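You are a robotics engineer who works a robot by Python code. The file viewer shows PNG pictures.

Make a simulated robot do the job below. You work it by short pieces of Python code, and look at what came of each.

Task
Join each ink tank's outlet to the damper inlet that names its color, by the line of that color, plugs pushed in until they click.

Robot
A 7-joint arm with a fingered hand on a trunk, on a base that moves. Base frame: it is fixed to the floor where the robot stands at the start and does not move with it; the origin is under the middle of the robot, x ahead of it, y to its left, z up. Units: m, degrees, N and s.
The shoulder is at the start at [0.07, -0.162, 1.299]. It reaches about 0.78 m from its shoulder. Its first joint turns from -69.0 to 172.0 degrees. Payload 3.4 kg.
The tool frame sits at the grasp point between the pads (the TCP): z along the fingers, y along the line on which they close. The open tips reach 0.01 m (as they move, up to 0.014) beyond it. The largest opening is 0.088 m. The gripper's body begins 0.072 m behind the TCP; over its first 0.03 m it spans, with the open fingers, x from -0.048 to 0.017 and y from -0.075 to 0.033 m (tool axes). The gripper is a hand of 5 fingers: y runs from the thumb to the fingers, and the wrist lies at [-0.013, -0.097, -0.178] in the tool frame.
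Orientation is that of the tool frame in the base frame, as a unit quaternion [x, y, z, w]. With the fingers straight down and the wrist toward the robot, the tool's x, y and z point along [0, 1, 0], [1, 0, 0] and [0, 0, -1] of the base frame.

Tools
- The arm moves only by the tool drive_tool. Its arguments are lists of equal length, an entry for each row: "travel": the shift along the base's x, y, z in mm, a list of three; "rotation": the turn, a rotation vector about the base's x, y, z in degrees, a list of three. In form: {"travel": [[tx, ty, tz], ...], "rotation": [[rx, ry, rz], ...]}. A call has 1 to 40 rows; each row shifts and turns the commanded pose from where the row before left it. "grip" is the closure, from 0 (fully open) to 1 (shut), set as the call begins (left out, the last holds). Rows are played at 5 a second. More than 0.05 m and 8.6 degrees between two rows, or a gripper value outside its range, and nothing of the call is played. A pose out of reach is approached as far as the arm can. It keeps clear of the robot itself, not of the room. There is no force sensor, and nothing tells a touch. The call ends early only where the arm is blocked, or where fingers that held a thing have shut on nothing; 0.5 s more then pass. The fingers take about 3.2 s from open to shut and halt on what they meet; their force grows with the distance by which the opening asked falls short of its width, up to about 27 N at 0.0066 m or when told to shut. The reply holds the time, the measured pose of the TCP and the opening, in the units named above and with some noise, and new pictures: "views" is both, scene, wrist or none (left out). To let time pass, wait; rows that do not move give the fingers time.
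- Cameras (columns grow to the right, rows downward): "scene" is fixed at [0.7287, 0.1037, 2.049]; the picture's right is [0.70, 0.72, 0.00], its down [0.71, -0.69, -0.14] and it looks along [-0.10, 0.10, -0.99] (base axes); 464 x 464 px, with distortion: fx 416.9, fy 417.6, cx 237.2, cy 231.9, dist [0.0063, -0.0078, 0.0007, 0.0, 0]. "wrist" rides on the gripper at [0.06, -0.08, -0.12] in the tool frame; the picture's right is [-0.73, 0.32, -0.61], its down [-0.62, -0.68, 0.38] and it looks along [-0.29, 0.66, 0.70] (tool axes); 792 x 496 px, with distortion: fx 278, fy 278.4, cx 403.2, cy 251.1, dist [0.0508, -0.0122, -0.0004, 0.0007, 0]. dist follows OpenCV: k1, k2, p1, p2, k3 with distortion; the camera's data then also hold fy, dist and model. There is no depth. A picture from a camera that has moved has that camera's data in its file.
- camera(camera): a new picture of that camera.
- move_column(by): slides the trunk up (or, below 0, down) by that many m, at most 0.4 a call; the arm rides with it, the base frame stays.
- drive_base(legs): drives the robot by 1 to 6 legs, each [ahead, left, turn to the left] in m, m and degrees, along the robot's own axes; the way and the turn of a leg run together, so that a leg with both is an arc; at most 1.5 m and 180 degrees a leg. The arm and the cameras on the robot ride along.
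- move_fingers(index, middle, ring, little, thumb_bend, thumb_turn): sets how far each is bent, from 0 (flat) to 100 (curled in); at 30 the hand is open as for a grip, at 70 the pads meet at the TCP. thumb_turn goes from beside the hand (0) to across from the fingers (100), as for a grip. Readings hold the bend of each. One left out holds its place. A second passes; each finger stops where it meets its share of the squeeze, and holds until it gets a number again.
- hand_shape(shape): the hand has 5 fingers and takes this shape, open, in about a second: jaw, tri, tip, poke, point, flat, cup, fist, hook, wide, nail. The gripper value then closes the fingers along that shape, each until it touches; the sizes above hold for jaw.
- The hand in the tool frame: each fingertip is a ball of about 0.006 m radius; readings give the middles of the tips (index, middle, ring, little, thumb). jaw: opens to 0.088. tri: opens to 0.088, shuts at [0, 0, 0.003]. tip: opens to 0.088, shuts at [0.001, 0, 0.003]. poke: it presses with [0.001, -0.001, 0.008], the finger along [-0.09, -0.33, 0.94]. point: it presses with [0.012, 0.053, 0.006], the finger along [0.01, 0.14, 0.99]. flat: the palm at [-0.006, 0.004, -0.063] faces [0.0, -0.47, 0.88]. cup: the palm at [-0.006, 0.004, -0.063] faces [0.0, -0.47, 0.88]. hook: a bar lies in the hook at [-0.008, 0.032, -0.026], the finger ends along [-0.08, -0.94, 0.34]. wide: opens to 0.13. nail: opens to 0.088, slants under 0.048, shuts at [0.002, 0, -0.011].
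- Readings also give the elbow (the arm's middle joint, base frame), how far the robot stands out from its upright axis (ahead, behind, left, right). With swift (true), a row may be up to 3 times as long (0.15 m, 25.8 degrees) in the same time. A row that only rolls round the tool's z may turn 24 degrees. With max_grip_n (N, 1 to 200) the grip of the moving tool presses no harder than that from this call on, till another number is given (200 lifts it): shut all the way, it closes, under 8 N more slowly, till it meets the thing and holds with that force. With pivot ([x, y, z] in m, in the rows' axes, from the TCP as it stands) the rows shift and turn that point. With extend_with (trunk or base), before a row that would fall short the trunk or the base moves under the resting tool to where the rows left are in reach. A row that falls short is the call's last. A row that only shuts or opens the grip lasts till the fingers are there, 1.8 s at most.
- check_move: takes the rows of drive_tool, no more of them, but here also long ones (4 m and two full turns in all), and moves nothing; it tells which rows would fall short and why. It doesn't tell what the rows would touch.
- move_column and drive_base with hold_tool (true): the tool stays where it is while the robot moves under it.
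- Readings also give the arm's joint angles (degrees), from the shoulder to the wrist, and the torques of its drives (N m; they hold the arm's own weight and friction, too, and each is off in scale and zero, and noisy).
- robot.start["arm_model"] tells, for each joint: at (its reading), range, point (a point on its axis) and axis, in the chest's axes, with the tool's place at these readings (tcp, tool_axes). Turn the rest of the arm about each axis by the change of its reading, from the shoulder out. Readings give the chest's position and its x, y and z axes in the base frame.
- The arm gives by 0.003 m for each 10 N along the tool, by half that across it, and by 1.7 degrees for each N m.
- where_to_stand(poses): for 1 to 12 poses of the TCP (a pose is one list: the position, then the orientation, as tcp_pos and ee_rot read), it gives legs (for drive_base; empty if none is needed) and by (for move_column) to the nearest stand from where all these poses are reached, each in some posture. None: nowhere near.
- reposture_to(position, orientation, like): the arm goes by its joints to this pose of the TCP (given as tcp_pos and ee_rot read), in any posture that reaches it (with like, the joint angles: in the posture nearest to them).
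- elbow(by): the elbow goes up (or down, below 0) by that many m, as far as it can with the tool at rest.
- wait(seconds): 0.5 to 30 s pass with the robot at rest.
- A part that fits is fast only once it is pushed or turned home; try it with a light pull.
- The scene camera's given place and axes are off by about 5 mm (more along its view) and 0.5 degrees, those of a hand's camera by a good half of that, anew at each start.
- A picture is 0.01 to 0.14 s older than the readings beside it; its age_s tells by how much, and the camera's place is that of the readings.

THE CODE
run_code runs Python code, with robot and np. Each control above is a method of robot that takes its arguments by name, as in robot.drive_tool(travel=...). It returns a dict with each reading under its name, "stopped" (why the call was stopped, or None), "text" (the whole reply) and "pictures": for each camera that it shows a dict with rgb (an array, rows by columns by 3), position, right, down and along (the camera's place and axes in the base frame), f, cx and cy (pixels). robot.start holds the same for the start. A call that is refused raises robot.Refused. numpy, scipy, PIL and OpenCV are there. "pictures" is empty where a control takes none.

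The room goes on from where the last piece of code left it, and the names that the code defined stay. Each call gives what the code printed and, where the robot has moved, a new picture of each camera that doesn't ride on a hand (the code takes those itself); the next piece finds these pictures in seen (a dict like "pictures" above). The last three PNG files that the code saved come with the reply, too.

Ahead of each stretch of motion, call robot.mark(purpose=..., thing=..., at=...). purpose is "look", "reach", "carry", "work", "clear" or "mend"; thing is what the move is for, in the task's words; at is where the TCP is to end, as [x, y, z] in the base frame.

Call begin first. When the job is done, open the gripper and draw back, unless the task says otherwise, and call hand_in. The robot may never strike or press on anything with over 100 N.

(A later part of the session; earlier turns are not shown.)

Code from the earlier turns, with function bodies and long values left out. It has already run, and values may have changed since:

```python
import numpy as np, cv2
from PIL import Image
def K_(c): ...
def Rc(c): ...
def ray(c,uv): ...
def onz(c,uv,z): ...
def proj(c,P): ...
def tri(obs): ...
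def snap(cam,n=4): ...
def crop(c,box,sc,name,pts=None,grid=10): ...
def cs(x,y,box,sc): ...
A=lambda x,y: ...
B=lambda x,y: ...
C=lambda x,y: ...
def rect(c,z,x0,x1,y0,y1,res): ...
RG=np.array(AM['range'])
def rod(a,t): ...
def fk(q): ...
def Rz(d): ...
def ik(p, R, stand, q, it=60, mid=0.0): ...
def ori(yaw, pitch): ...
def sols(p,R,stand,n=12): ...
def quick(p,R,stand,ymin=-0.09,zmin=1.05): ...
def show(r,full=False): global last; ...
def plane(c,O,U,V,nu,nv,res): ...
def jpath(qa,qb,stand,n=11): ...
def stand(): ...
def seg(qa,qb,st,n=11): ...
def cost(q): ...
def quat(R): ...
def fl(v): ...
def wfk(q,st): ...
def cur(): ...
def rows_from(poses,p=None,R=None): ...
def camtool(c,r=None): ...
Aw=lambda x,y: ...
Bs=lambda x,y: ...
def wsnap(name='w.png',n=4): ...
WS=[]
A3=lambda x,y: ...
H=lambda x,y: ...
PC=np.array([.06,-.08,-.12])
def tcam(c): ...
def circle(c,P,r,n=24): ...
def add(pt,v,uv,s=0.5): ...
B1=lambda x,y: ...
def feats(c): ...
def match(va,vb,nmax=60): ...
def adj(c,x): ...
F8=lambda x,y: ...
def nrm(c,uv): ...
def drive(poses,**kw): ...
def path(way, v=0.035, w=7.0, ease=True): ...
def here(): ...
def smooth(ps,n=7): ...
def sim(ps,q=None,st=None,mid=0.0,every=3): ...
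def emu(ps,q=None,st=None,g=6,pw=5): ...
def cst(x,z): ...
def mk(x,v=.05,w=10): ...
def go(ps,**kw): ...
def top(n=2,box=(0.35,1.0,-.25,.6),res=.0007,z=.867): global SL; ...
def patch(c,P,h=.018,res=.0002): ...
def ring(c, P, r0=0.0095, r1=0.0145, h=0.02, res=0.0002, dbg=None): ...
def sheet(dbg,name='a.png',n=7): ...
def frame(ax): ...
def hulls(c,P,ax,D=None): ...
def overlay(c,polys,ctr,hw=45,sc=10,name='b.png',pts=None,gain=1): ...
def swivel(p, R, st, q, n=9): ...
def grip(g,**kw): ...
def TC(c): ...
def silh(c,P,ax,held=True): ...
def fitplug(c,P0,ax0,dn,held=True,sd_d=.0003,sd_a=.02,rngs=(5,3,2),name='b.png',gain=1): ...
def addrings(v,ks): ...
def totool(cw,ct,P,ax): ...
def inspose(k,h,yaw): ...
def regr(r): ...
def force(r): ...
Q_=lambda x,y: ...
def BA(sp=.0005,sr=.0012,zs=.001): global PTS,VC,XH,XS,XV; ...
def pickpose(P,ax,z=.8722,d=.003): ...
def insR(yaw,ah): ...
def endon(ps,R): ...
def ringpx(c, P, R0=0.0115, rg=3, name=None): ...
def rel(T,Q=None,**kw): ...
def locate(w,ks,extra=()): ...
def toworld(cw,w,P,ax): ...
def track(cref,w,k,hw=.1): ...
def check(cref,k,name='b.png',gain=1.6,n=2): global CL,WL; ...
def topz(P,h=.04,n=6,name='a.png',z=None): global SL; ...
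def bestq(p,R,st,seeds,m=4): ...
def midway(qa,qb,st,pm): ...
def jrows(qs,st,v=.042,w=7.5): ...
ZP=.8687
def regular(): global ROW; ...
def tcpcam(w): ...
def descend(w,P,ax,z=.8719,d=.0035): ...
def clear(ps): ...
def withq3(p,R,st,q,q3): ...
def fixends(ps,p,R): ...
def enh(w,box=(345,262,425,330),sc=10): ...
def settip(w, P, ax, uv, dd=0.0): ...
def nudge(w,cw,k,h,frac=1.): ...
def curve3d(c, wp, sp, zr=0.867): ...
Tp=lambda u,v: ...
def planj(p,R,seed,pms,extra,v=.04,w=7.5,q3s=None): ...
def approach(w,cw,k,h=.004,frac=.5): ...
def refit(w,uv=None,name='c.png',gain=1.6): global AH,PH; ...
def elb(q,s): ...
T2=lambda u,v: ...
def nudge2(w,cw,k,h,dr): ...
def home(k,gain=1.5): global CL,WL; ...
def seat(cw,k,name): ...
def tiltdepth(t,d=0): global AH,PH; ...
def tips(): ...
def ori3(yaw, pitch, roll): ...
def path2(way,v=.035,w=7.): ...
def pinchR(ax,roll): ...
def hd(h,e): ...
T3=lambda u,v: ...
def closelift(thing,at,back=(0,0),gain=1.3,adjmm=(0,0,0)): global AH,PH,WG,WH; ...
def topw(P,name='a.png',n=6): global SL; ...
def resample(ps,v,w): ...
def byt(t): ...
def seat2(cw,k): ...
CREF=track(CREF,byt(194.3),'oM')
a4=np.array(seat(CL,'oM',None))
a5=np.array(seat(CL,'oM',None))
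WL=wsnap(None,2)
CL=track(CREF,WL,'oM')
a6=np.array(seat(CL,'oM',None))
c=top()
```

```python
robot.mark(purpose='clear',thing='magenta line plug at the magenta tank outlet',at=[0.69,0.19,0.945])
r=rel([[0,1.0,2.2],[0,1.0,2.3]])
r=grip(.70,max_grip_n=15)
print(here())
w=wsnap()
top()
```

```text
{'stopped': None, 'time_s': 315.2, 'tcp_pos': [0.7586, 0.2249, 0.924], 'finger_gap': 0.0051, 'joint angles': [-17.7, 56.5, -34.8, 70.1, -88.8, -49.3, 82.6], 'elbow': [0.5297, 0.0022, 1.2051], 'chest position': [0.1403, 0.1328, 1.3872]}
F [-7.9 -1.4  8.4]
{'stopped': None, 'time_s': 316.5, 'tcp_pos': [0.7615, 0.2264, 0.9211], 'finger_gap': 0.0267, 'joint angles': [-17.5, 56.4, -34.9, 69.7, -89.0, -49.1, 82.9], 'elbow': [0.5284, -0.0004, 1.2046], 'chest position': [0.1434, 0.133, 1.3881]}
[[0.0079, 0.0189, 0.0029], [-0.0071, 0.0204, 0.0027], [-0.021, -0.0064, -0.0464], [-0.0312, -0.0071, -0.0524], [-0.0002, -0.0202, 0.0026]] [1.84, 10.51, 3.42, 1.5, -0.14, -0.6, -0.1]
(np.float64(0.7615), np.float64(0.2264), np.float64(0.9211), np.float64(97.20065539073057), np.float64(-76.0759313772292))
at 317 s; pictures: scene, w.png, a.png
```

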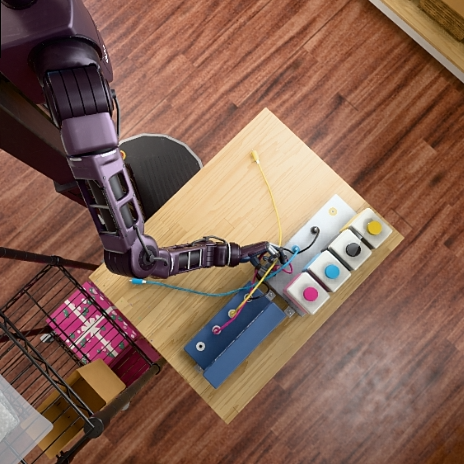

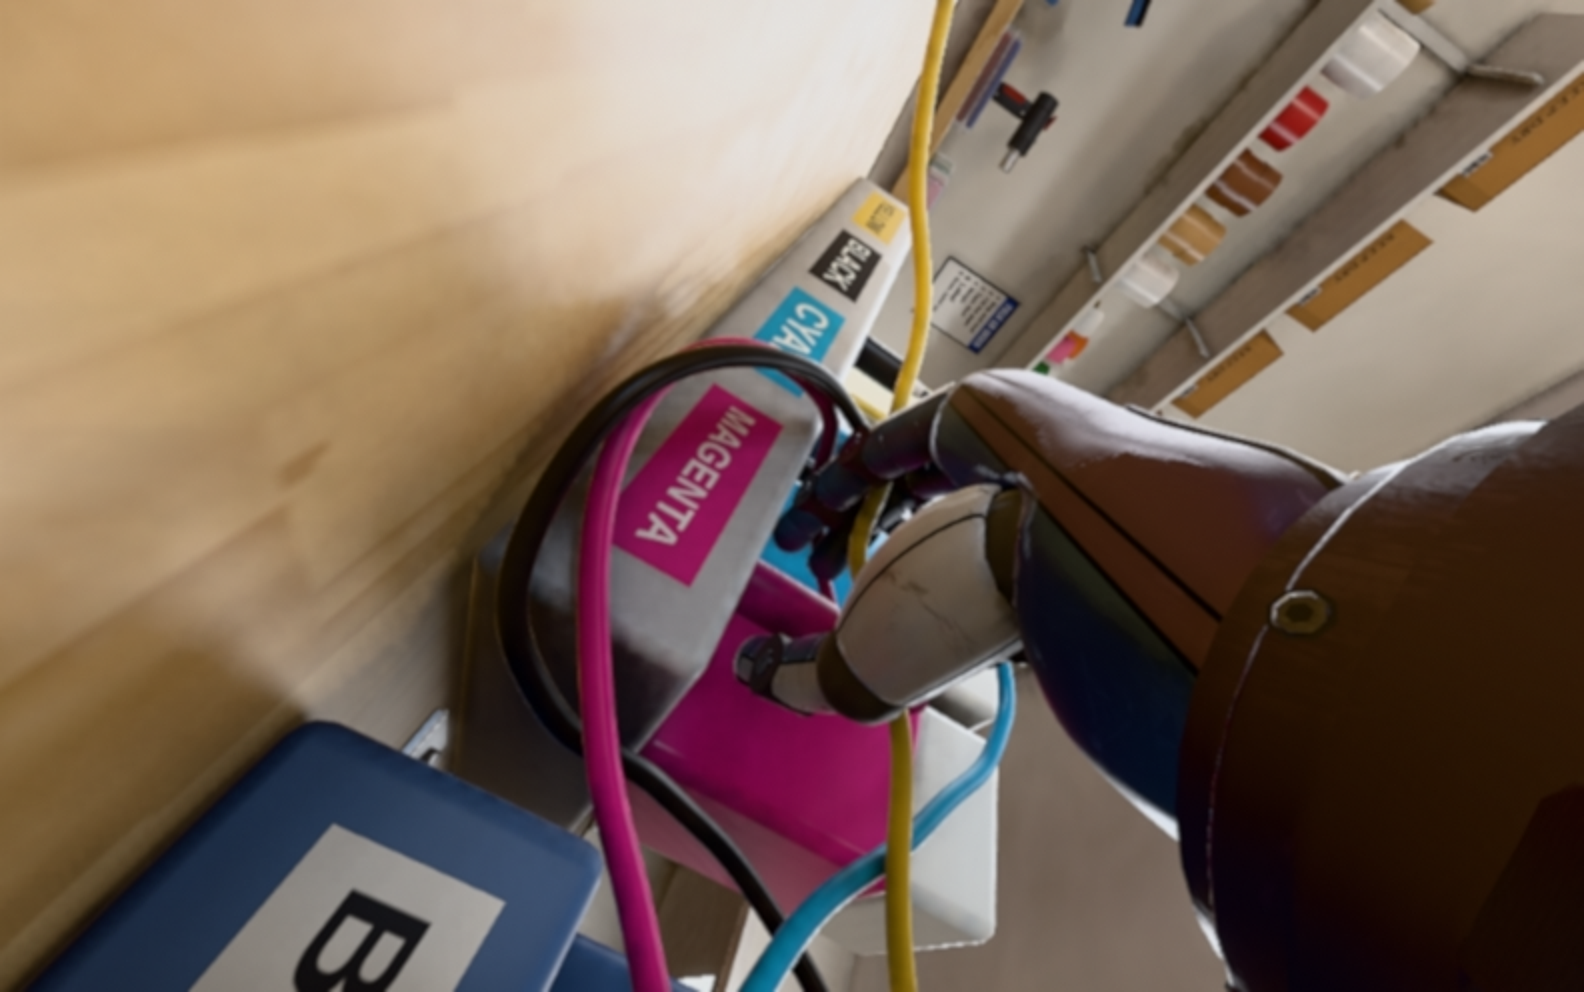

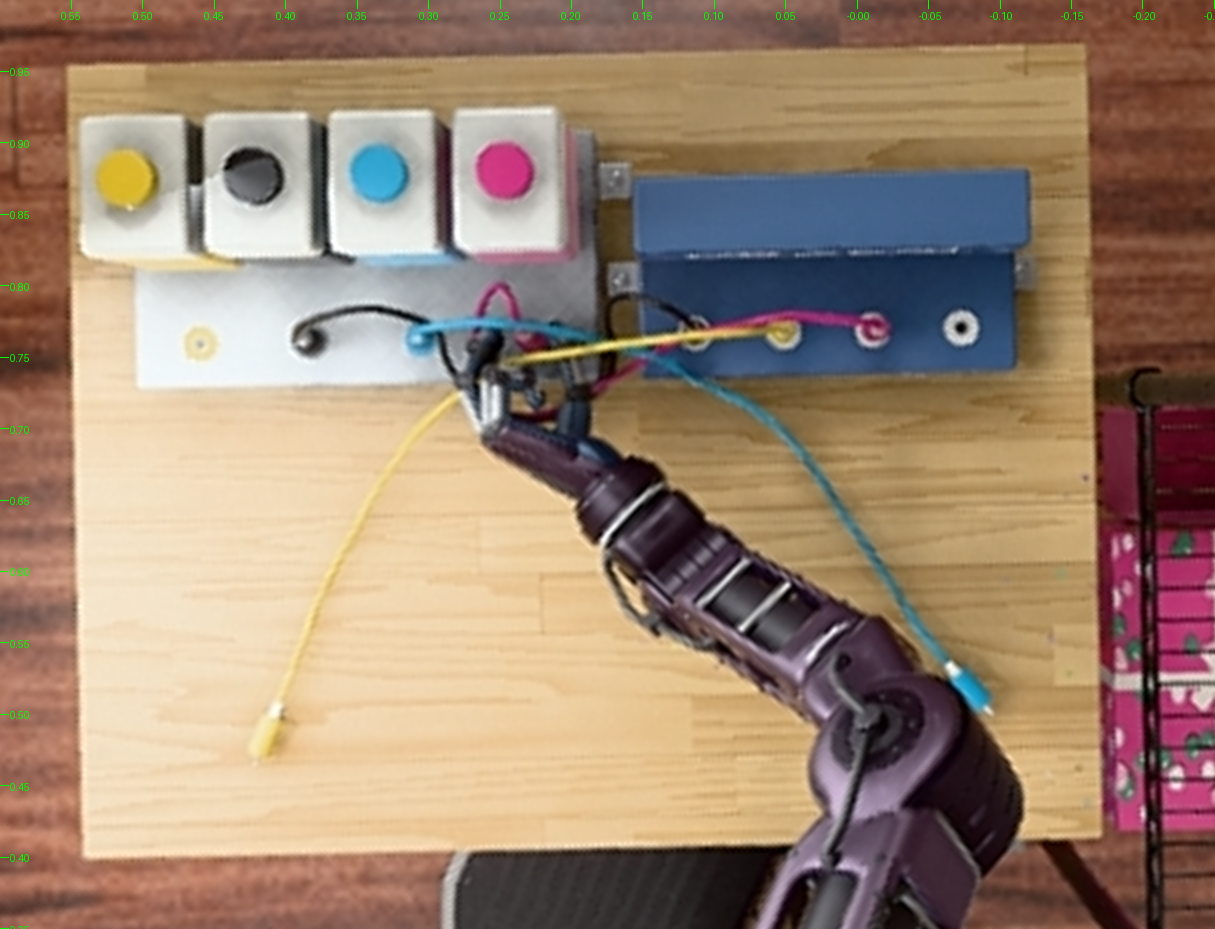

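```python
h=here();b=-(Rz(h[3]-90)@[1,0,0])
robot.mark(purpose='clear',thing='magenta line plug at the magenta tank outlet',at=[0.695,0.205,0.94])
ps=path([h,(h[0]+.025*b[0],h[1]+.025*b[1],h[2]+.005,h[3]+1,h[4]+1),(.695,.205,.940,h[3]+4,-72)],v=.025)
r=go(ps)
w=wsnap()
cw=track(CREF,w,'oM');seat(cw,'oM','c.png')
top()
```

```text
{'stopped': None, 'time_s': 318.0, 'tcp_pos': [0.6951, 0.2048, 0.9411], 'finger_gap': 0.0278, 'joint angles': [-32.4, 63.3, -32.9, 89.0, -83.3, -55.7, 76.8], 'elbow': [0.5377, -0.0323, 1.245], 'chest position': [0.1431, 0.1328, 1.3881]}
track n 42 corr [ 0.3   0.04 -0.15 -0.04 -0.74 -0.34] med res 0.07
at 318 s; pictures: scene, w.png, c.png, a.png
```

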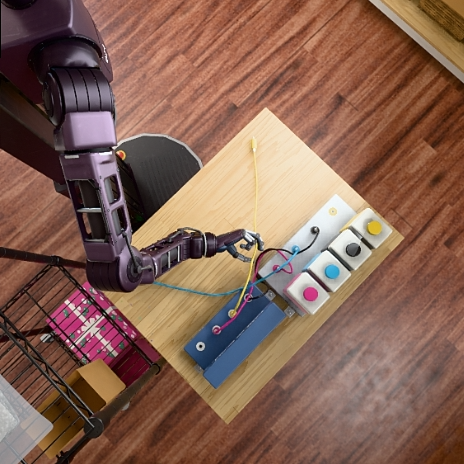

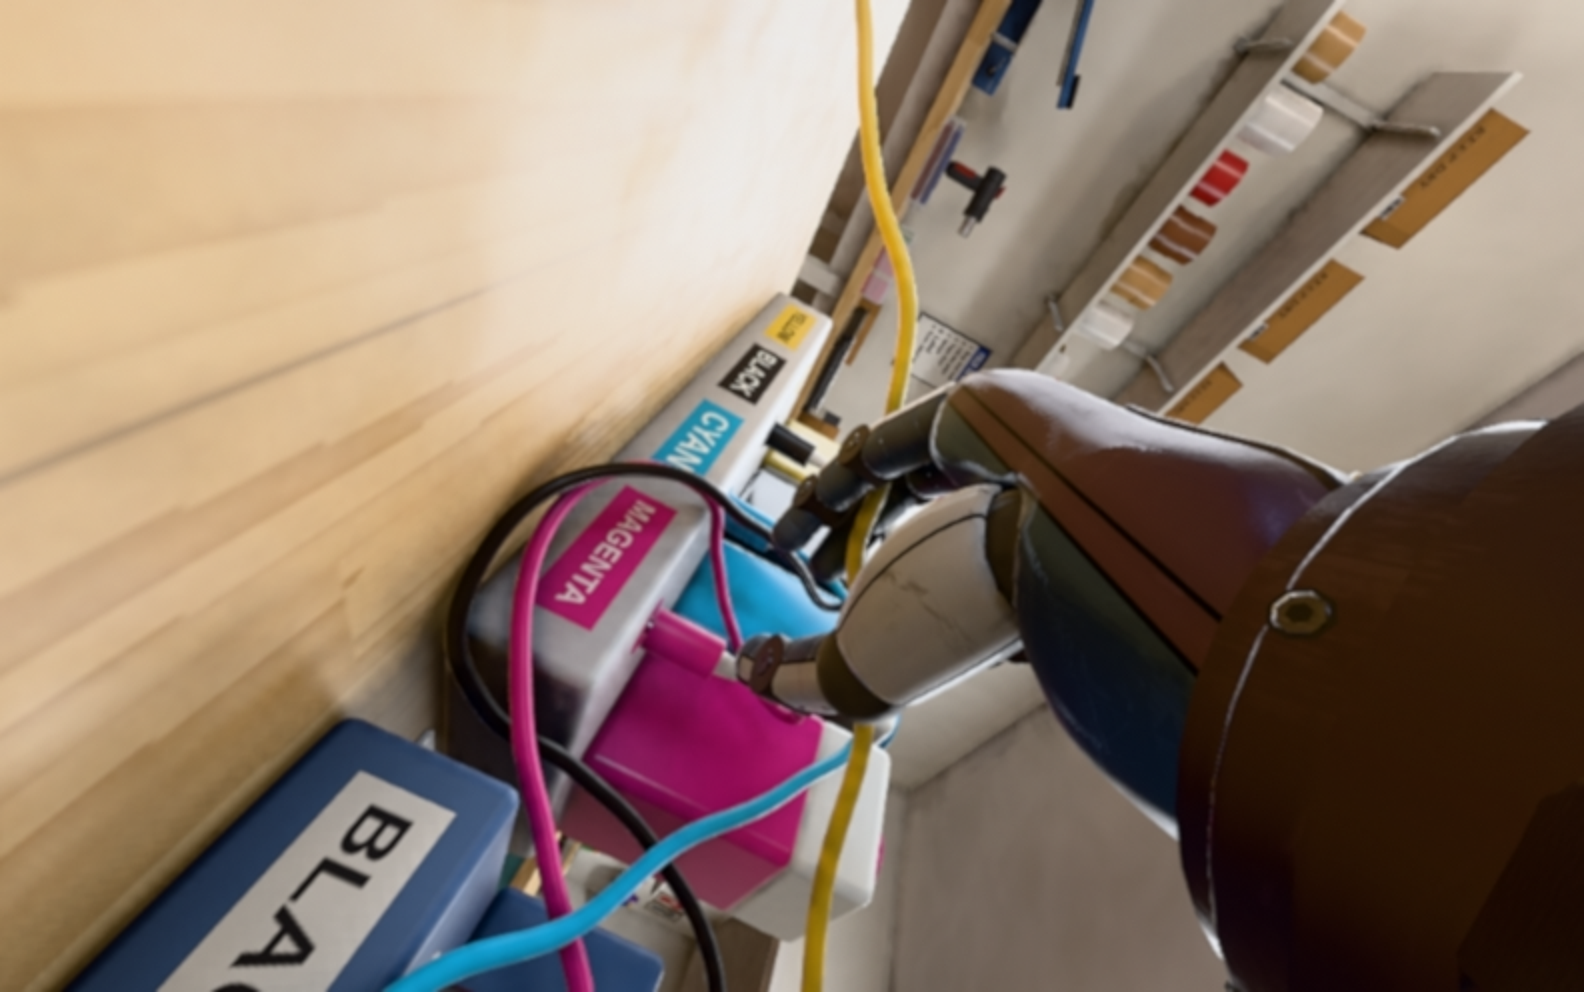

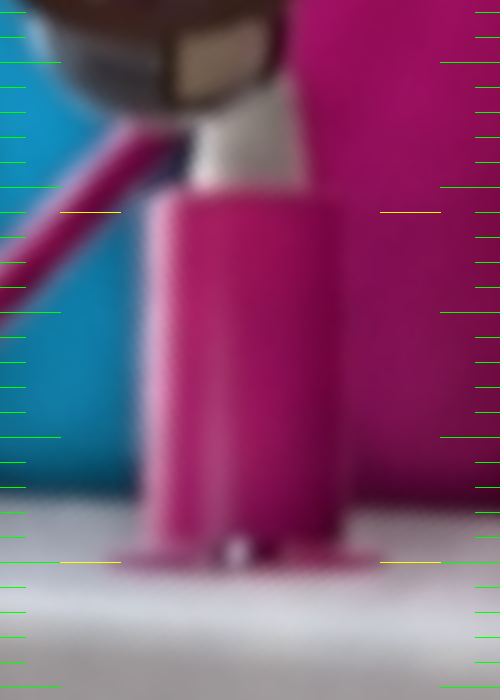

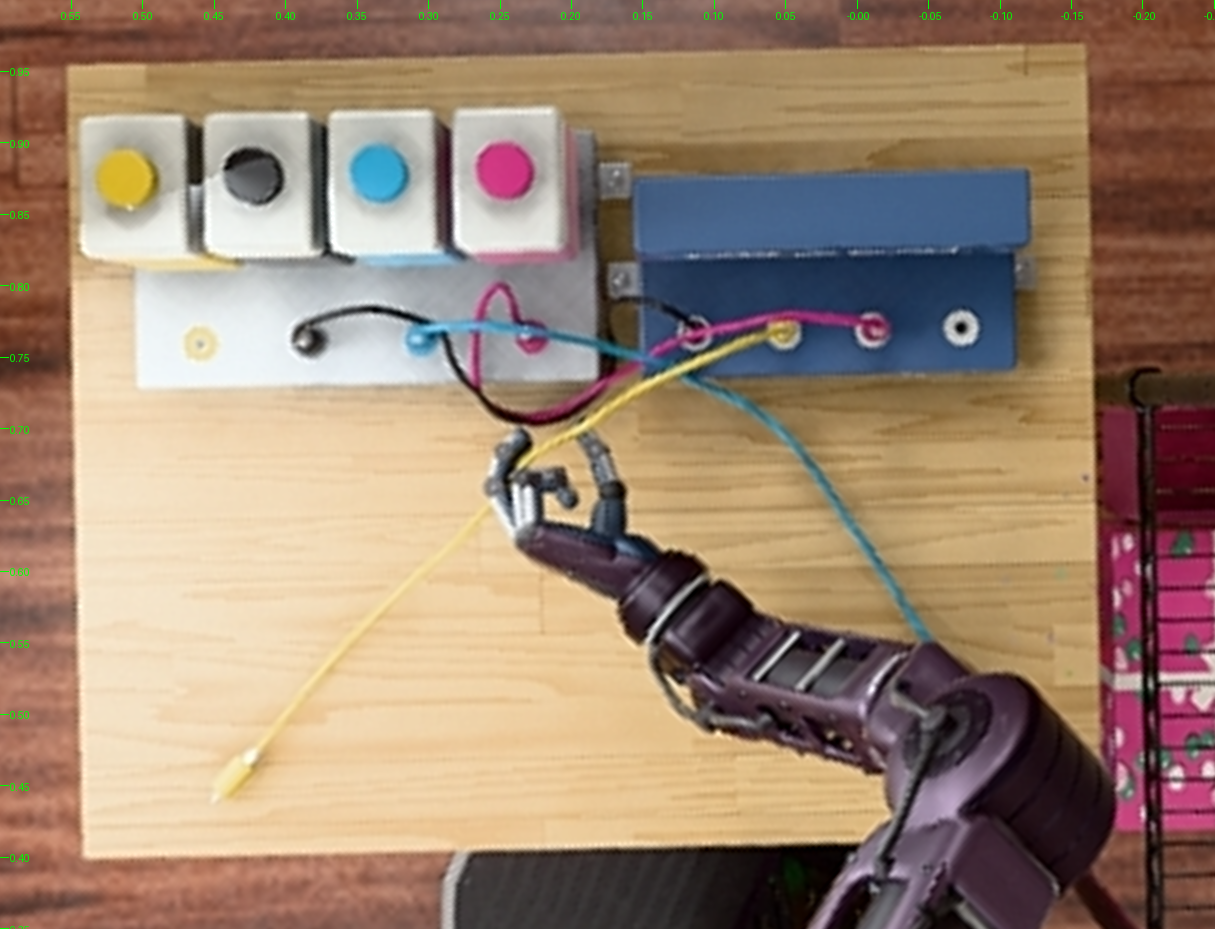

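```python
from PIL import Image
w=wsnap(n=8)
im=np.asarray(w['rgb']).astype(float)
def crop(im,box,s,g=1.0,gam=1.0):
    a=np.clip((im[box[1]:box[3],box[0]:box[2]]/255)**gam*255*g,0,255).astype(np.uint8)
    return cv2.resize(a,None,fx=s,fy=s,interpolation=cv2.INTER_CUBIC)
Image.fromarray(crop(im,(360,160,530,380),5,1.1,.6)).save('b.png')
cw=track(CREF,w,'oM')
ims=[]
for k in ['oM','oC','oK']:
    seat(cw,k,'c.png');ims.append(np.array(Image.open('c.png')))
Image.fromarray(np.hstack(ims)).save('c.png')
print(w['position'],cw['position'])
topw(np.array([.68,.22,.94]))
print(last)
```

```text
track n 42 corr [ 0.3   0.04 -0.15 -0.04 -0.73 -0.34] med res 0.07
[0.5808 0.102  0.9219] [0.5799 0.0986 0.9233]
{'stopped': None, 'text': "time_s: 318.0\ntcp_pos: [0.6951, 0.2048, 0.9411]\nee_rot: [-0.078, 0.805, 0.059, 0.585]\nfinger_gap: 0.0278\nshape: tri\nbend: [58.0, 59.0, 95.0, 96.0, 58.0, 100.0]\nfingertips: [[0.0079, 0.0189, 0.0029], [-0.0067, 0.0192, 0.0025], [-0.021, -0.0064, -0.0464], [-0.0312, -0.0071, -0.0524], [-0.0002, -0.0202, 0.0026]]\njoint angles: [-32.4, 63.3, -32.9, 89.0, -83.3, -55.7, 76.8]\njoint torques: [-0.01, 9.26, 3.04, 1.63, -0.27, -0.61, -0.08]\nelbow: [0.5377, -0.0323, 1.245]\njoints allow a turn about the tool's z of: [140.0, -120.0]\ntrunk travel left (down, up): [-0.874, 0.066]\nrobot x, y, heading: [0.1381, 0.136, 65.6]\nstands out: [0.325, 0.261, 0.261, 0.502]\nchest position: [0.1431, 0.1328, 1.3881]\nchest axes: [[0.4114, 0.9114, 0.0005], [-0.9114, 0.4114, 0.0024], [0.0019, -0.0015, 1.0]]", 'time_s': 318.0, 'tcp_pos': [0.6951, 0.2048, 0.9411], 'ee_rot': [-0.078, 0.805, 0.059, 0.585], 'finger_gap': 0.0278, 'shape': 'tri', 'bend': [58.0, 59.0, 95.0, 96.0, 58.0, 100.0], 'fingertips': [[0.0079, 0.0189, 0.0029], [-0.0067, 0.0192, 0.0025], [-0.021, -0.0064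, -0.0464], [-0.0312, -0.0071, -0.0524], [-0.0002, -0.0202, 0.0026]], 'joint angles': [-32.4, 63.3, -32.9, 89.0, -83.3, -55.7, 76.8], 'joint torques': [-0.01, 9.26, 3.04, 1.63, -0.27, -0.61, -0.08], 'elbow': [0.5377, -0.0323, 1.245], "joints allow a turn about the tool's z of": [140.0, -120.0], 'trunk travel left (down, up)': [-0.874, 0.066], 'robot x, y, heading': [0.1381, 0.136, 65.6], 'stands out': [0.325, 0.261, 0.261, 0.502], 'chest position': [0.1431, 0.1328, 1.3881], 'chest axes': [[0.4114, 0.9114, 0.0005], [-0.9114, 0.4114, 0.0024], [0.0019, -0.0015, 1.0]], 'pictures': {}}
at 318 s; pictures: b.png, c.png, a.png
```

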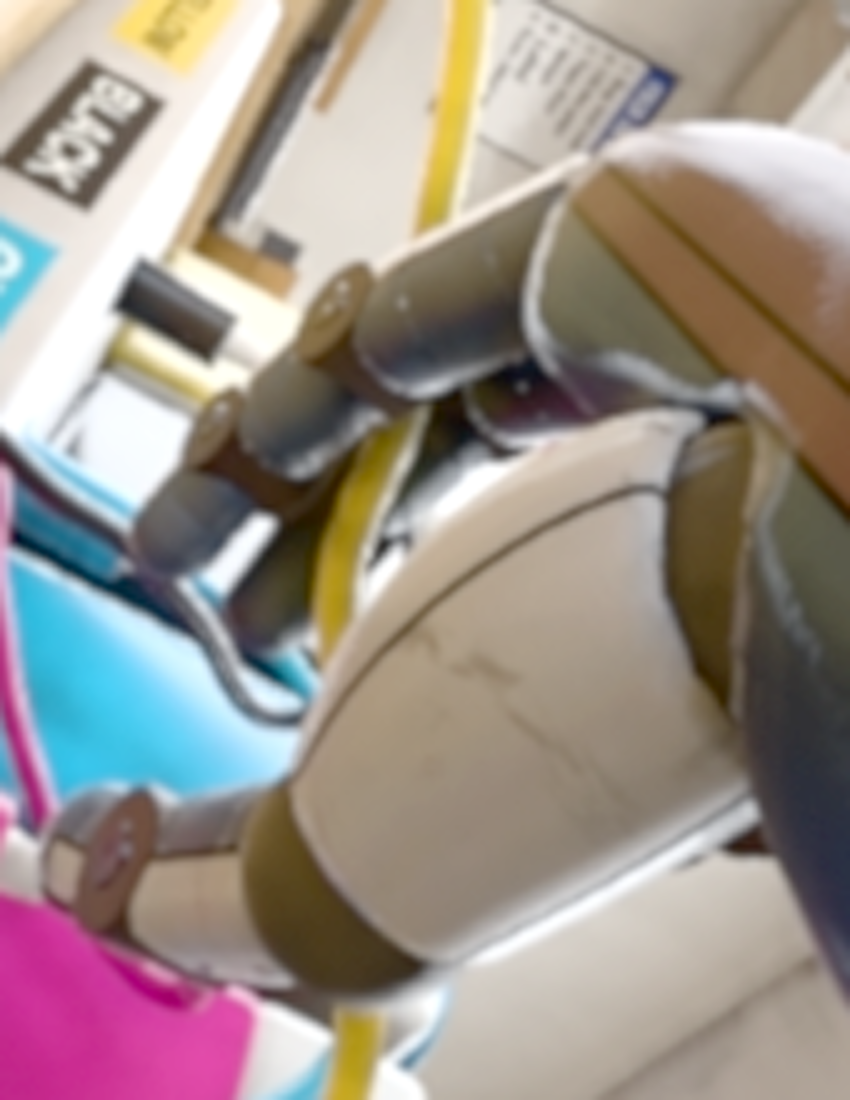

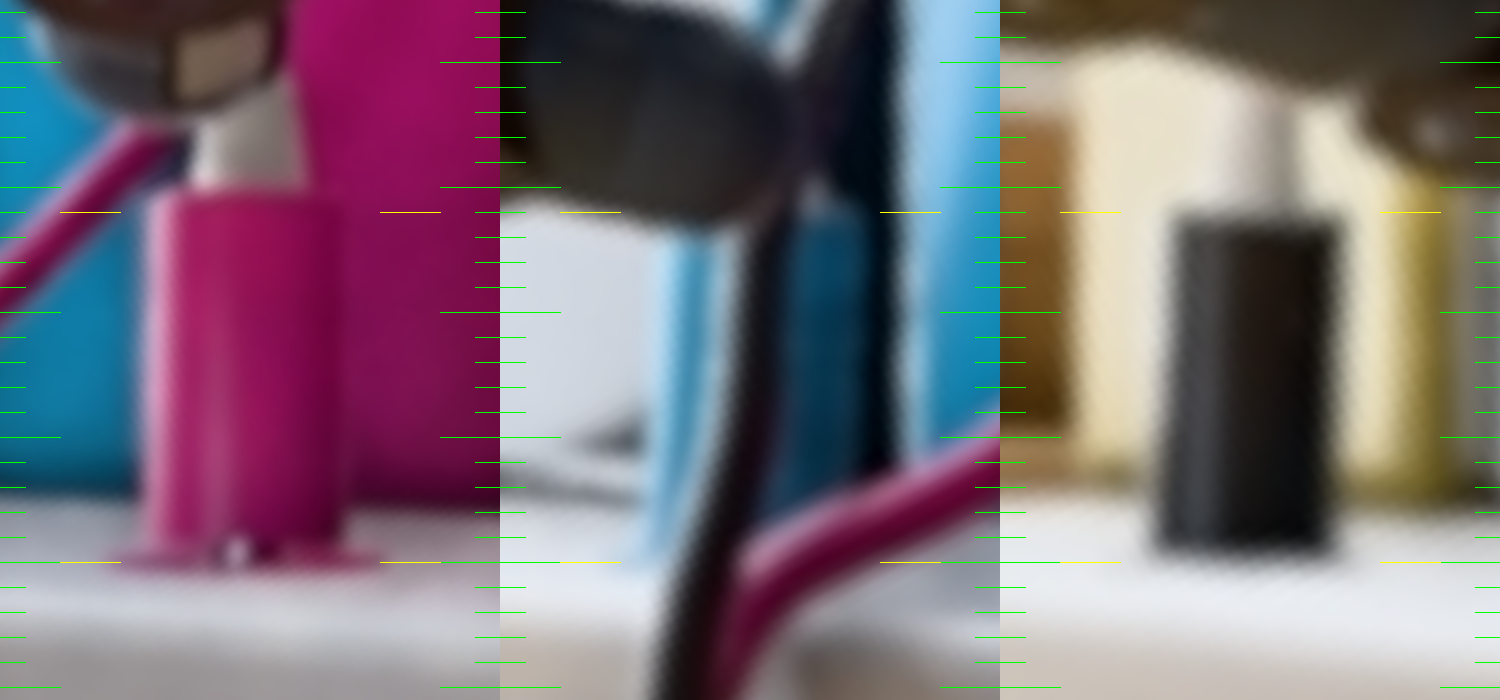

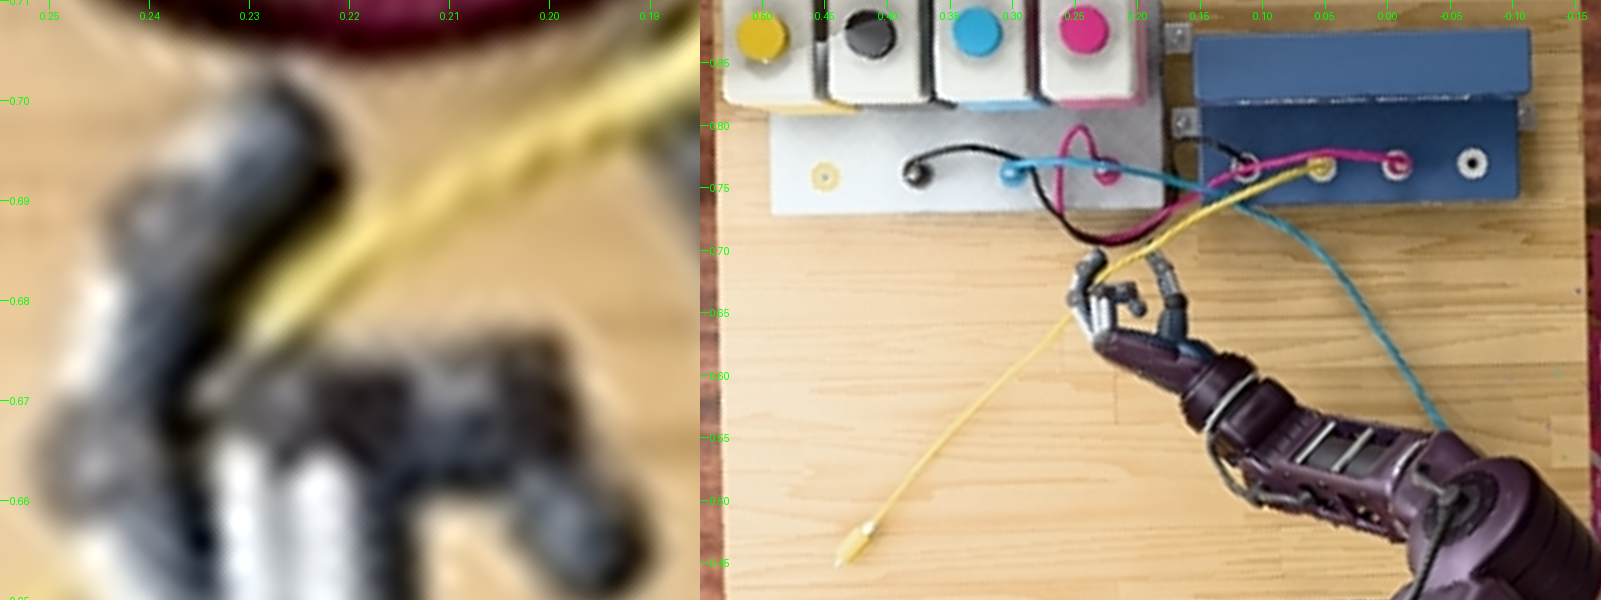

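```python
import dis,io
def brief(f):
    out=[]
    for i in dis.get_instructions(f):
        if i.opname in('RESUME','PUSH_NULL','PRECALL','CACHE','COPY_FREE_VARS','MAKE_CELL'):continue
        a=i.argrepr.replace('NULL + ','').replace('NULL|self + ','.')
        if i.opname.startswith('LOAD'):out.append(a if not a.startswith('<code') else '<code>')
        elif i.opname.startswith('STORE_F') or i.opname.startswith('STORE_D') or i.opname.startswith('STORE_G'):out.append('=>'+a+';')
        elif i.opname=='CALL':out.append('call%d'%i.arg)
        elif i.opname=='BINARY_OP':out.append(a)
        elif i.opname=='BINARY_SUBSCR':out.append('[]')
        else:out.append(i.opname.lower()[:10]+(str(i.arg) if i.opname.startswith('BUILD') else ''))
    return ' '.join(out)
for n in ['planj','midway','jrows','fixends','clear','pickpose','descend','closelift','inspose','endon','approach','nudge2','check','home','refit']:
    print('##',n,brief(globals()[n]))
```

```text
nimum + NULL|self np arange + NULL|self 1 n 1 + call2 np arange + NULL|self n 0 -1 call3 call2 3.0 / call2 =>sp; sp sum + NULL|self call0 S -1 [] compare_op pop_jump_i jump_forwa n 1 += =>n; jump_backw np cumsum + NULL|self sp call1 sp sum + NULL|self call0 / S -1 [] * =>u, u; get_iter x i swap build_list0 swap get_iter for_iter =>x; wfk + NULL np array + NULL|self range + NULL 7 call1 get_iter i swap build_list0 swap get_iter for_iter =>i; np interp + NULL|self x, S Qd None None build_slic2 i build_tupl2 [] call3 list_appen jump_backw end_for pop_top swap =>i; call1 st call2 list_appen jump_backw end_for pop_top swap =>i; =>x; return_val swap pop_top swap =>q; reraise swap pop_top swap =>b; =>a; reraise swap pop_top swap =>i; reraise swap pop_top swap =>i; =>x; reraise
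## fixends cur + NULL call0 unpack_seq =>p0, R0; wfk + NULL np array + NULL|self last 'joint angles' [] call1 stand + NULL call0 call2 unpack_seq =>pa, Ra; len + NULL ps call1 =>n; Rot from_matrix + NULL|self R0, Ra T @ call1 as_rotvec + NULL|self call0 =>d0; Rot from_matrix + NULL|self R, ps -1 [] 1 [] T @ call1 as_rotvec + NULL|self call0 =>d1, p; ps -1 [] 0 [] - =>e1; zip + NULL ps np arange + NULL|self 1 n 1 + call2 n / call2 get_iter x Q t swap build_list0 swap get_iter for_iter unpack_seq unpack_seq =>x, Q; =>t, x; p0, pa - 1 t - * + e1, t * + Rot from_rotvec + NULL|self d0 1 t - * d1, t * + call1 as_matrix + NULL|self call0 Q @ build_tupl2 list_appen jump_backw end_for pop_top swap =>t; =>Q; =>x; return_val swap pop_top swap =>t; =>Q; =>x; reraise
## clear build_list0 =>m; ps get_iter for_iter unpack_seq =>p, R; WT 0.06 build_tupl2 np array + NULL|self build_list0 (-0.013, -0.06, -0.13) list_exten call1 0.045 build_tupl2 PC build_list0 (0.005, -0.01, -0.01) list_exten + 0.02 build_tupl2 np array + NULL|self build_list0 (-0.02, 0, -0.06) list_exten call1 0.045 build_tupl2 build_tupl4 get_iter for_iter unpack_seq =>x, rad; p, R x @ + =>X, m; append + NULL|self np linalg norm + NULL|self X None 2 binary_sli 0.726 -0.225 build_list2 - call1 0.014 - rad - X 1 [] 0.212 + rad - build_tupl2 call1 pop_top jump_backw end_for pop_top jump_backw end_for pop_top np min + NULL|self m 0 call2 round + NULL|self 3 call1 return_val
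## pickpose np degrees + NULL|self np arctan2 + NULL|self ax 1 [] ax 0 [] call2 call1 90 - =>yaw; yaw -90 compare_op pop_jump_i yaw 360 += =>yaw; np array + NULL|self P call1 d np array + NULL|self ax call1 * - 0.001 ori + NULL yaw 0 call2 None None build_slic2 1 build_tupl2 [] * + =>p, p; 0 [] p 1 [] z, yaw PIT build_tupl5 return_val
## descend pickpose + NULL P, ax z, d call4 =>g; tcpcam + NULL w call1 =>t, t; 2 [] last 'tcp_pos' [] 2 [] + 2 / t 2 store_subs np array + NULL|self g None 3 binary_sli call1 t - 1000 * =>D; Rot from_matrix + NULL|self Rc + NULL w call1 T RC @ cur + NULL call0 1 [] build_list2 call1 mean + NULL|self call0 as_matrix + NULL|self call0 =>Rn; np degrees + NULL|self Rot from_matrix + NULL|self ori + NULL g 3 None binary_sli call_funct Rn T @ call1 as_rotvec + NULL|self call0 call1 =>dr; print + NULL D, dr call2 pop_top rel + NULL D 0 [] 0.7 * D 1 [] 0.7 * D 2 [] 0.35 * build_list3 D 0 [] 0.3 * D 1 [] 0.3 * D 2 [] 0.43 * build_list3 0 0 D 2 [] 0.22 * build_list3 build_list3 dr 0.6 * dr 0.4 * dr 0 * build_list3 call2 return_val
## closelift last 'tcp_pos' [] 2 [] adjmm 2 [] 1000 / + =>z0; rel + NULL adjmm build_list1 1.0 15 ('grip', 'max_grip_n') call_kw =>r; r 'finger_gap' [] 0.0105 compare_op pop_jump_i r 'fingertips' [] 2 [] 2 [] -0.05 compare_op pop_jump_i grip + NULL 1.0 call1 =>r; print + NULL r 'fingertips' [] call1 pop_top wsnap + NULL None 2 ('n',) call_kw =>WG; np mean + NULL|self z0, r 'tcp_pos' [] 2 [] tcpcam + NULL WG call1 2 [] 0.8713 build_list4 call1 =>z; print + NULL 'z' z, z0 tcpcam + NULL WG call1 call4 pop_top fitplug + NULL TC + NULL WG call1 0.004 AXT * z ZP - DN * + build_list0 (0, -0.001, 0) list_exten + AXT DN 'c.png' (4, 2, 1.5) gain ('name', 'rngs', 'gain') call_kw unpack_seq =>P3, A3_; robot mark + NULL|self 'carry' thing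 fl + NULL at call1 ('purpose', 'thing', 'at') call_kw pop_top np r_ back 0 build_tupl2 [] =>b; rel + NULL build_list0 (0, 0, 5) list_exten b 0.35 * build_list0 (0, 0, 10) list_exten + b 0.65 * build_list0 (0, 0, 14) list_exten + build_list3 call1 =>r; wsnap + NULL None 2 ('n',) call_kw =>WH; fitplug + NULL TC + NULL WH call1 P3, A3_ DN (3, 2, 1.5) gain ('rngs', 'gain') call_kw unpack_seq =>PH; =>AH; print + NULL r 'fingertips' [] call1 pop_top return_con
## inspose insR + NULL yaw AH call2 =>R; SOCK k [] 0 0 h build_list3 + R PH TL AH * + @ - R build_tupl2 return_val
## endon Rot from_matrix + NULL|self R, ps -1 [] 1 [] T @ call1 as_rotvec + NULL|self call0 =>d; len + NULL ps call1 =>n; enumerate + NULL ps call1 get_iter i p Q swap build_list0 swap get_iter for_iter unpack_seq =>i; unpack_seq =>p, Q; p Rot from_rotvec + NULL|self d, i 1 + * n / call1 as_matrix + NULL|self call0 Q @ build_tupl2 list_appen jump_backw end_for pop_top swap =>Q; =>p; =>i; return_val swap pop_top swap =>Q; =>p; =>i; reraise
## approach toworld + NULL cw, w PH AH call4 unpack_seq =>Pw, aw; toworld + NULL cw, w np zeros + NULL|self 3 call1 AH call4 unpack_seq =>tcp, _; frac np cross + NULL|self aw build_list0 (0, 0, -1.0) list_exten call2 * =>rv; np linalg norm + NULL|self rv call1 0.01 compare_op pop_jump_i rv 0 *= =>rv; Rot from_rotvec + NULL|self rv call1 as_matrix + NULL|self call0 =>M, tcp; M, Pw TL aw * + tcp - @ + =>tip; SOCK k [] 0 0 h build_list3 + tip - 1000 * =>D; np degrees + NULL|self rv call1 =>dr; print + NULL 'move' D, dr 'cam at home' tcp, M cw 'position' [] tcp - @ + 2 [] D 2 [] 1000 / + h - 0.015 - call5 pop_top rel + NULL D 0 [] 0.5 * D 1 [] 0.5 * D 2 [] 0.25 * build_list3 D 0 [] 0.5 * D 1 [] 0.5 * D 2 [] 0.37 * build_list3 0 0 D 2 [] 0.26 * build_list3 0 0 D 2 [] 0.12 * build_list3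 build_list4 dr 0.5 * dr 0.5 * dr 0 * dr 0 * build_list4 call2 return_val
## nudge2 np array + NULL|self dr float call2 =>dr; toworld + NULL cw, w PH AH call4 unpack_seq =>Pw, aw; toworld + NULL cw, w np zeros + NULL|self 3 call1 AH call4 unpack_seq =>tcp, _; Rot from_rotvec + NULL|self np radians + NULL|self dr call1 call1 as_matrix + NULL|self call0 =>M; tcp, M Pw TL aw * + tcp - @ + =>tip; SOCK k [] 0 0 h build_list3 + tip - 1000 * =>D; print + NULL 'move' D, dr M, aw @ 'cam at home' tcp, M cw 'position' [] tcp - @ + 2 [] D 2 [] 1000 / + h - 0.015 - call6 pop_top D 0 [] D 1 [] D 2 [] 0.4 * build_list3 0 0 D 2 [] 0.6 * build_list3 build_list2 dr, dr 0 * build_list2 build_tupl2 return_val
## check wsnap + NULL None n ('n',) call_kw =>WL; track + NULL cref WL k call3 =>CL; toworld + NULL CL WL PH AH call4 unpack_seq =>Pw, aw; Pw TL aw * + SOCK k [] - 1000 * =>e; print + NULL 'tip-socket mm' e round + NULL|self 2 call1 aw call3 pop_top overlay + NULL CL hulls + NULL CL Pw, aw call3 proj + NULL CL Pw 0.008 aw * + call2 55 8 name proj + NULL CL SOCK k [] call2 gain ('pts', 'gain') call_kw pop_top e return_val
## home wsnap + NULL None 4 call2 =>WL; track + NULL CREF WL k call3 =>CL; SOCK k [] build_list0 (0, 0, 0.014) list_exten + =>Ph; overlay + NULL CL hulls + NULL CL Ph np array + NULL|self build_list0 (0, 0, -1.0) list_exten call1 call3 proj + NULL CL Ph build_list0 (0, 0, 0.004) list_exten + call2 45 10 'b.png' gain ('gain',) call_kw pop_top toworld + NULL CL WL PH AH call4 unpack_seq =>Pw, aw; print + NULL 'cam' CL 'position' [] 'tcp' toworld + NULL CL WL np zeros + NULL|self 3 call1 AH call4 0 [] 'hand depth' Pw TL aw * + SOCK k [] - 1000 * round + NULL|self 1 call1 last 'fingertips' [] call7 pop_top return_con
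## refit PH AH swap =>P; =>a; uv pop_jump_i TC + NULL w call1 =>ct; least_squares + NULL P a ct uv build_tupl4 <code> make_funct set_functi 0 0 build_list2 call2 x =>s; P s 0 [] a * + 0 s 1 [] 0.008 * 0 build_list3 + =>P; a 0 s 1 [] 0 build_list3 + =>a; fitplug + NULL TC + NULL w call1 P a DN (2.5, 1.5, 1.5) gain, name 0.0001 0.005 ('rngs', 'gain', 'name', 'sd_d', 'sd_a') call_kw unpack_seq =>PH; =>AH; return_con
at 318 s; pictures: none, as the robot has not moved
```

```python
for n in ['planj','midway','withq3']:
    print('##',n,brief(globals()[n]))
print(WS if len(str(WS))<500 else type(WS))
```

```text
## planj stand + NULL call0 =>st; np array + NULL|self last 'joint angles' [] call1 =>qn; q3s copy to_bool pop_jump_i pop_top seed 2 [] build_list1 get_iter extended_a for_iter =>q3; withq3 + NULL p, R st, seed q3 call5 =>qg; pms get_iter extended_a for_iter =>pm; midway + NULL qn, qg st np array + NULL|self pm call1 call4 =>qm; fixends + NULL jrows + NULL qn, qm qg build_list3 st, v w call4 p, R call3 =>ps; robot check_move () build_map0 rows_from + NULL ps, extra + call1 dict_merge call_funct 'text' [] split + NULL|self '\n' call1 0 [] =>t; np array + NULL|self ps get_iter x _ swap build_list0 swap get_iter for_iter unpack_seq =>x; =>_; x list_appen jump_backw end_for pop_top swap =>_; =>x; call1 =>X; print + NULL qg round + NULL|self 0 call1 qm round + NULL|self 0 call1 len + NULL ps call1 clear + NULL ps call1 'box' X min + NULL|self 0 call1 round + NULL|self 3 call1 X max + NULL|self 0 call1 round + NULL|self 3 call1 'camz' min + NULL <code> make_funct ps get_iter call0 call1 round + NULL|self 3 call1 t call10 pop_top 'every row' t contains_o pop_jump_i extended_a jump_backw ps swap pop_top swap pop_top return_val end_for pop_top extended_a jump_backw end_for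 pop_top return_con swap pop_top swap =>_; =>x; reraise
## midway least_squares + NULL pm qa qb st build_tupl4 <code> make_funct set_functi qa qb + 2 / RG None None build_slic2 0 build_tupl2 [] 6 + RG None None build_slic2 1 build_tupl2 [] 6 - build_tupl2 ('bounds',) call_kw =>s, s; x return_val
## withq3 least_squares + NULL R p q3 st build_tupl4 <code> make_funct set_functi np delete + NULL|self np array + NULL|self q float call2 2 call2 call2 =>s; np insert + NULL|self s x 2 q3 call3 return_val
<class 'list'>
at 318 s; pictures: none, as the robot has not moved
```

```python
s=snap('scene',6)
print(type(s))
P=np.array([.5175,-.079,ZP]);ax=hd(-141,0)
g=pickpose(P,ax,z=.90,d=.004);print(g)
p=np.array(g[:3]);R=ori(*g[3:])
st=stand()
for q3 in [-100,-90,-80,-70,-60,-50,-40,-30]:
    q=withq3(p,R,st,np.array([-9,80,q3,90,-26,22,1.]),q3)
    pp,RR=wfk(q,st)
    print(q3,q.round(0),np.linalg.norm(pp-p).round(4), fk(q)[2:] if len(fk(q))>2 else '')
print(RG, clear([(p,R)]))
```

```text
<class 'dict'>
(np.float64(0.5199792634547781), np.float64(-0.07570557247434367), 0.9, np.float64(129.0), 10)
-100 [ -11.   80. -100.   70.   32.   56.   -5.] 0.0 (array([[ 0.07  , -0.0948,  0.    ],
       [ 0.07  , -0.1614,  0.    ],
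       [ 0.0668, -0.2526, -0.016 ],
       [ 0.049 , -0.4606, -0.0797],
       [ 0.0223, -0.5035, -0.152 ],
       [-0.0398, -0.5353, -0.3152],
       [-0.0318, -0.5023, -0.3585]]), array([[ 0.    , -1.    ,  0.0002],
       [-0.9805,  0.    ,  0.1967],
       [-0.0348, -0.9843, -0.1732],
       [ 0.932 ,  0.0306, -0.3612],
       [-0.3504, -0.1788, -0.9194],
       [ 0.8386, -0.497 , -0.2229],
       [ 0.1466,  0.6   , -0.7865]]))
-90 [-19.  80. -90.  70.  29.  55.  -3.] 0.0 (array([[ 0.07  , -0.0948,  0.    ],
       [ 0.07  , -0.1614,  0.    ],
       [ 0.0647, -0.2527, -0.0153],
       [ 0.043 , -0.4607, -0.0775],
       [ 0.0176, -0.5036, -0.1503],
       [-0.0398, -0.5353, -0.3152],
       [-0.0318, -0.5023, -0.3585]]), array([[ 0.    , -1.    ,  0.0002],
       [-0.9443,  0.0001,  0.3291],
       [-0.0575, -0.9846, -0.1648],
       [ 0.9443, -0.0001, -0.3291],
       [-0.3238, -0.1784, -0.9292],
       [ 0.8539, -0.4782, -0.2057],
       [ 0.1466,  0.6   , -0.7865]]))
-80 [-27.  80. -80.  70.  26.  54.  -1.] 0.0 (array([[ 0.07  , -0.0948,  0.    ],
       [ 0.07  , -0.1614,  0.    ],
       [ 0.0625, -0.2526, -0.0146],
       [ 0.037 , -0.4606, -0.0755],
       [ 0.0128, -0.5035, -0.1487],
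       [-0.0398, -0.5353, -0.3152],
       [-0.0318, -0.5023, -0.3585]]), array([[ 0.    , -1.    ,  0.0002],
       [-0.8903,  0.0001,  0.4554],
       [-0.0805, -0.9843, -0.1573],
       [ 0.9546, -0.0308, -0.2963],
       [-0.2969, -0.1789, -0.938 ],
       [ 0.8689, -0.4581, -0.1876],
       [ 0.1466,  0.6   , -0.7865]]))
-70 [-35.  79. -70.  70.  23.  53.   1.] 0.0 (array([[ 0.07  , -0.0948,  0.    ],
       [ 0.07  , -0.1614,  0.    ],
       [ 0.0603, -0.2525, -0.0139],
       [ 0.0306, -0.4602, -0.0737],
       [ 0.0078, -0.5033, -0.1472],
       [-0.0398, -0.5353, -0.3152],
       [-0.0318, -0.5023, -0.3585]]), array([[ 0.    , -1.    ,  0.0002],
       [-0.8205,  0.0001,  0.5717],
       [-0.1048, -0.9831, -0.1502],
       [ 0.9632, -0.0628, -0.2613],
       [-0.2685, -0.1802, -0.9463],
       [ 0.8842, -0.4359, -0.1677],
       [ 0.1466,  0.6   , -0.7865]]))
-60 [-42.  79. -60.  70.  19.  53.   3.] 0.0 (array([[ 0.07  , -0.0948,  0.    ],
       [ 0.07  , -0.1614,  0.    ],
       [ 0.0578, -0.2523, -0.0133],
       [ 0.0236, -0.4597, -0.0719],
       [ 0.0022, -0.5028, -0.1459],
       [-0.0398, -0.5353, -0.3152],
       [-0.0318, -0.5023, -0.3585]]), array([[ 0.    , -1.    ,  0.0002],
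       [-0.7379,  0.0001,  0.6749],
       [-0.1315, -0.9809, -0.1435],
       [ 0.97  , -0.0974, -0.2226],
       [-0.2372, -0.1828, -0.9541],
       [ 0.9004, -0.4102, -0.1452],
       [ 0.1466,  0.6   , -0.7865]]))
-50 [-50.  78. -50.  70.  15.  52.   5.] 0.0 (array([[ 0.07  , -0.0948,  0.    ],
       [ 0.07  , -0.1614,  0.    ],
       [ 0.055 , -0.252 , -0.0127],
       [ 0.0156, -0.4587, -0.0702],
       [-0.0041, -0.5021, -0.1446],
       [-0.0398, -0.5353, -0.3152],
       [-0.0318, -0.5023, -0.3585]]), array([[ 0.    , -1.    ,  0.0002],
       [-0.647 ,  0.0001,  0.7625],
       [-0.162 , -0.9772, -0.1373],
       [ 0.9746, -0.1366, -0.1777],
       [-0.2015, -0.1871, -0.9614],
       [ 0.9177, -0.3793, -0.1184],
       [ 0.1466,  0.6   , -0.7865]]))
-40 [-56.  76. -40.  70.  10.  52.   8.] 0.0 (array([[ 0.07  , -0.0948,  0.    ],
       [ 0.07  , -0.1614,  0.    ],
       [ 0.0516, -0.2514, -0.0122],
       [ 0.006 , -0.4571, -0.0688],
       [-0.0117, -0.5008, -0.1434],
       [-0.0398, -0.5353, -0.3152],
       [-0.0318, -0.5023, -0.3585]]), array([[ 0.    , -1.    ,  0.0002],
       [-0.5535,  0.0002,  0.8329],
       [-0.1984, -0.9712, -0.1316],
       [ 0.9754, -0.1825, -0.1235],
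       [-0.1589, -0.1941, -0.968 ],
       [ 0.9363, -0.3405, -0.0853],
       [ 0.1466,  0.6   , -0.7865]]))
-30 [ -62.   74.  -30.   70. -177.  -51.  192.] 0.0 (array([[ 0.07  , -0.0948,  0.    ],
       [ 0.07  , -0.1614,  0.    ],
       [ 0.0474, -0.2505, -0.0118],
       [-0.0058, -0.4546, -0.0677],
       [-0.021 , -0.4988, -0.1426],
       [-0.0399, -0.5353, -0.3152],
       [-0.0318, -0.5023, -0.3585]]), array([[ 0.    , -1.    ,  0.0002],
       [-0.4648,  0.0002,  0.8854],
       [-0.2434, -0.9615, -0.1276],
       [ 0.9697, -0.2381, -0.0556],
       [-0.1062, -0.2054, -0.9729],
       [-0.956 ,  0.2902,  0.0432],
       [ 0.1466,  0.6   , -0.7865]]))
[[ -66.  170.]
 [ -23.  147.]
 [-147.  147.]
 [   2.  144.]
 [-164.  164.]
 [ -81.   81.]
 [-172.  172.]] [0.077 0.02 ]
at 318 s; pictures: none, as the robot has not moved
```

```python
ps=planj(p,R,np.array([-27,80,-80,70,26,54,-1.]),[(.575,.075,.965),(.56,.07,.98),(.58,.05,.99)],[],.040,7.5,[-80,-70,-90])
if ps:
    for x,Q in ps:
        print(x.round(3),'z',Q[:,2].round(2),'y',Q[:,1].round(2),'cam',(x+Q@PC).round(3))
    print(robot.check_move(**rows_from(ps))['text'])
```

```text
[-27.  80. -80.  70.  26.  54.  -1.] [-26. 104. -57. 114. -27.   1.  39.] 19 [0.077 0.02 ] box [ 0.514 -0.076  0.9  ] [0.695 0.227 0.966] camz 0.928 every row is in reach
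[0.695 0.211 0.944] z [ 0.92  0.2  -0.33] y [-0.22  0.98 -0.02] cam [0.583 0.103 0.928]
[0.692 0.22  0.947] z [ 0.9   0.23 -0.38] y [-0.27  0.96 -0.07] cam [0.585 0.106 0.943]
[0.687 0.227 0.951] z [ 0.86  0.25 -0.44] y [-0.34  0.93 -0.15] cam [0.588 0.106 0.963]
[0.68  0.227 0.953] z [ 0.82  0.25 -0.51] y [-0.41  0.89 -0.22] cam [0.59  0.102 0.982]
[0.672 0.221 0.954] z [ 0.79  0.24 -0.57] y [-0.47  0.83 -0.3 ] cam [0.591 0.095 1.001]
[0.663 0.209 0.955] z [ 0.75  0.21 -0.63] y [-0.52  0.77 -0.36] cam [0.591 0.086 1.019]
[0.654 0.193 0.956] z [ 0.7   0.17 -0.69] y [-0.58  0.71 -0.41] cam [0.591 0.075 1.036]
[0.644 0.172 0.957] z [ 0.66  0.11 -0.75] y [-0.62  0.64 -0.45] cam [0.59  0.062 1.053]
[0.632 0.148 0.958] z [ 0.6   0.05 -0.8 ] y [-0.67  0.57 -0.47] cam [0.587 0.048 1.069]
[0.616 0.123 0.96 ] z [ 0.53 -0.03 -0.85] y [-0.72  0.52 -0.47] cam [0.583 0.033 1.084]
[0.596 0.097 0.962] z [ 0.45 -0.1  -0.89] y [-0.76  0.48 -0.44] cam [0.575 0.018 1.095]
[0.572 0.072 0.963] z [ 0.35 -0.17 -0.92] y [-0.8   0.46 -0.38] cam [0.565 0.003 1.103]
[0.548 0.049 0.965] z [ 0.23 -0.23 -0.95] y [-0.83  0.46 -0.32] cam [ 0.555 -0.012  1.108]
[0.528 0.025 0.966] z [ 0.12 -0.27 -0.95] y [-0.84  0.49 -0.24] cam [ 0.549 -0.031  1.11 ]
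[0.516 0.    0.964] z [-0.01 -0.3  -0.96] y [-0.82  0.55 -0.17] cam [ 0.548 -0.055  1.107]
[ 0.514 -0.025  0.954] z [-0.1  -0.27 -0.96] y [-0.77  0.63 -0.1 ] cam [ 0.55  -0.087  1.093]
[ 0.518 -0.052  0.931] z [-0.15 -0.2  -0.97] y [-0.69  0.72 -0.04] cam [ 0.55  -0.125  1.065]
[ 0.52  -0.068  0.911] z [-0.15 -0.14 -0.98] y [-0.65  0.76 -0.01] cam [ 0.545 -0.15   1.041]
[ 0.52  -0.076  0.9  ] z [-0.13 -0.11 -0.98] y [-0.63  0.78  0.  ] cam [ 0.541 -0.162  1.029]
every row is in reach
fingertips at the last pose, as now bent (base frame): [[0.502, -0.066, 0.898], [0.513, -0.057, 0.896], [0.546, -0.062, 0.942], [0.555, -0.056, 0.946], [0.532, -0.091, 0.898]]
at 318 s; pictures: scene
```

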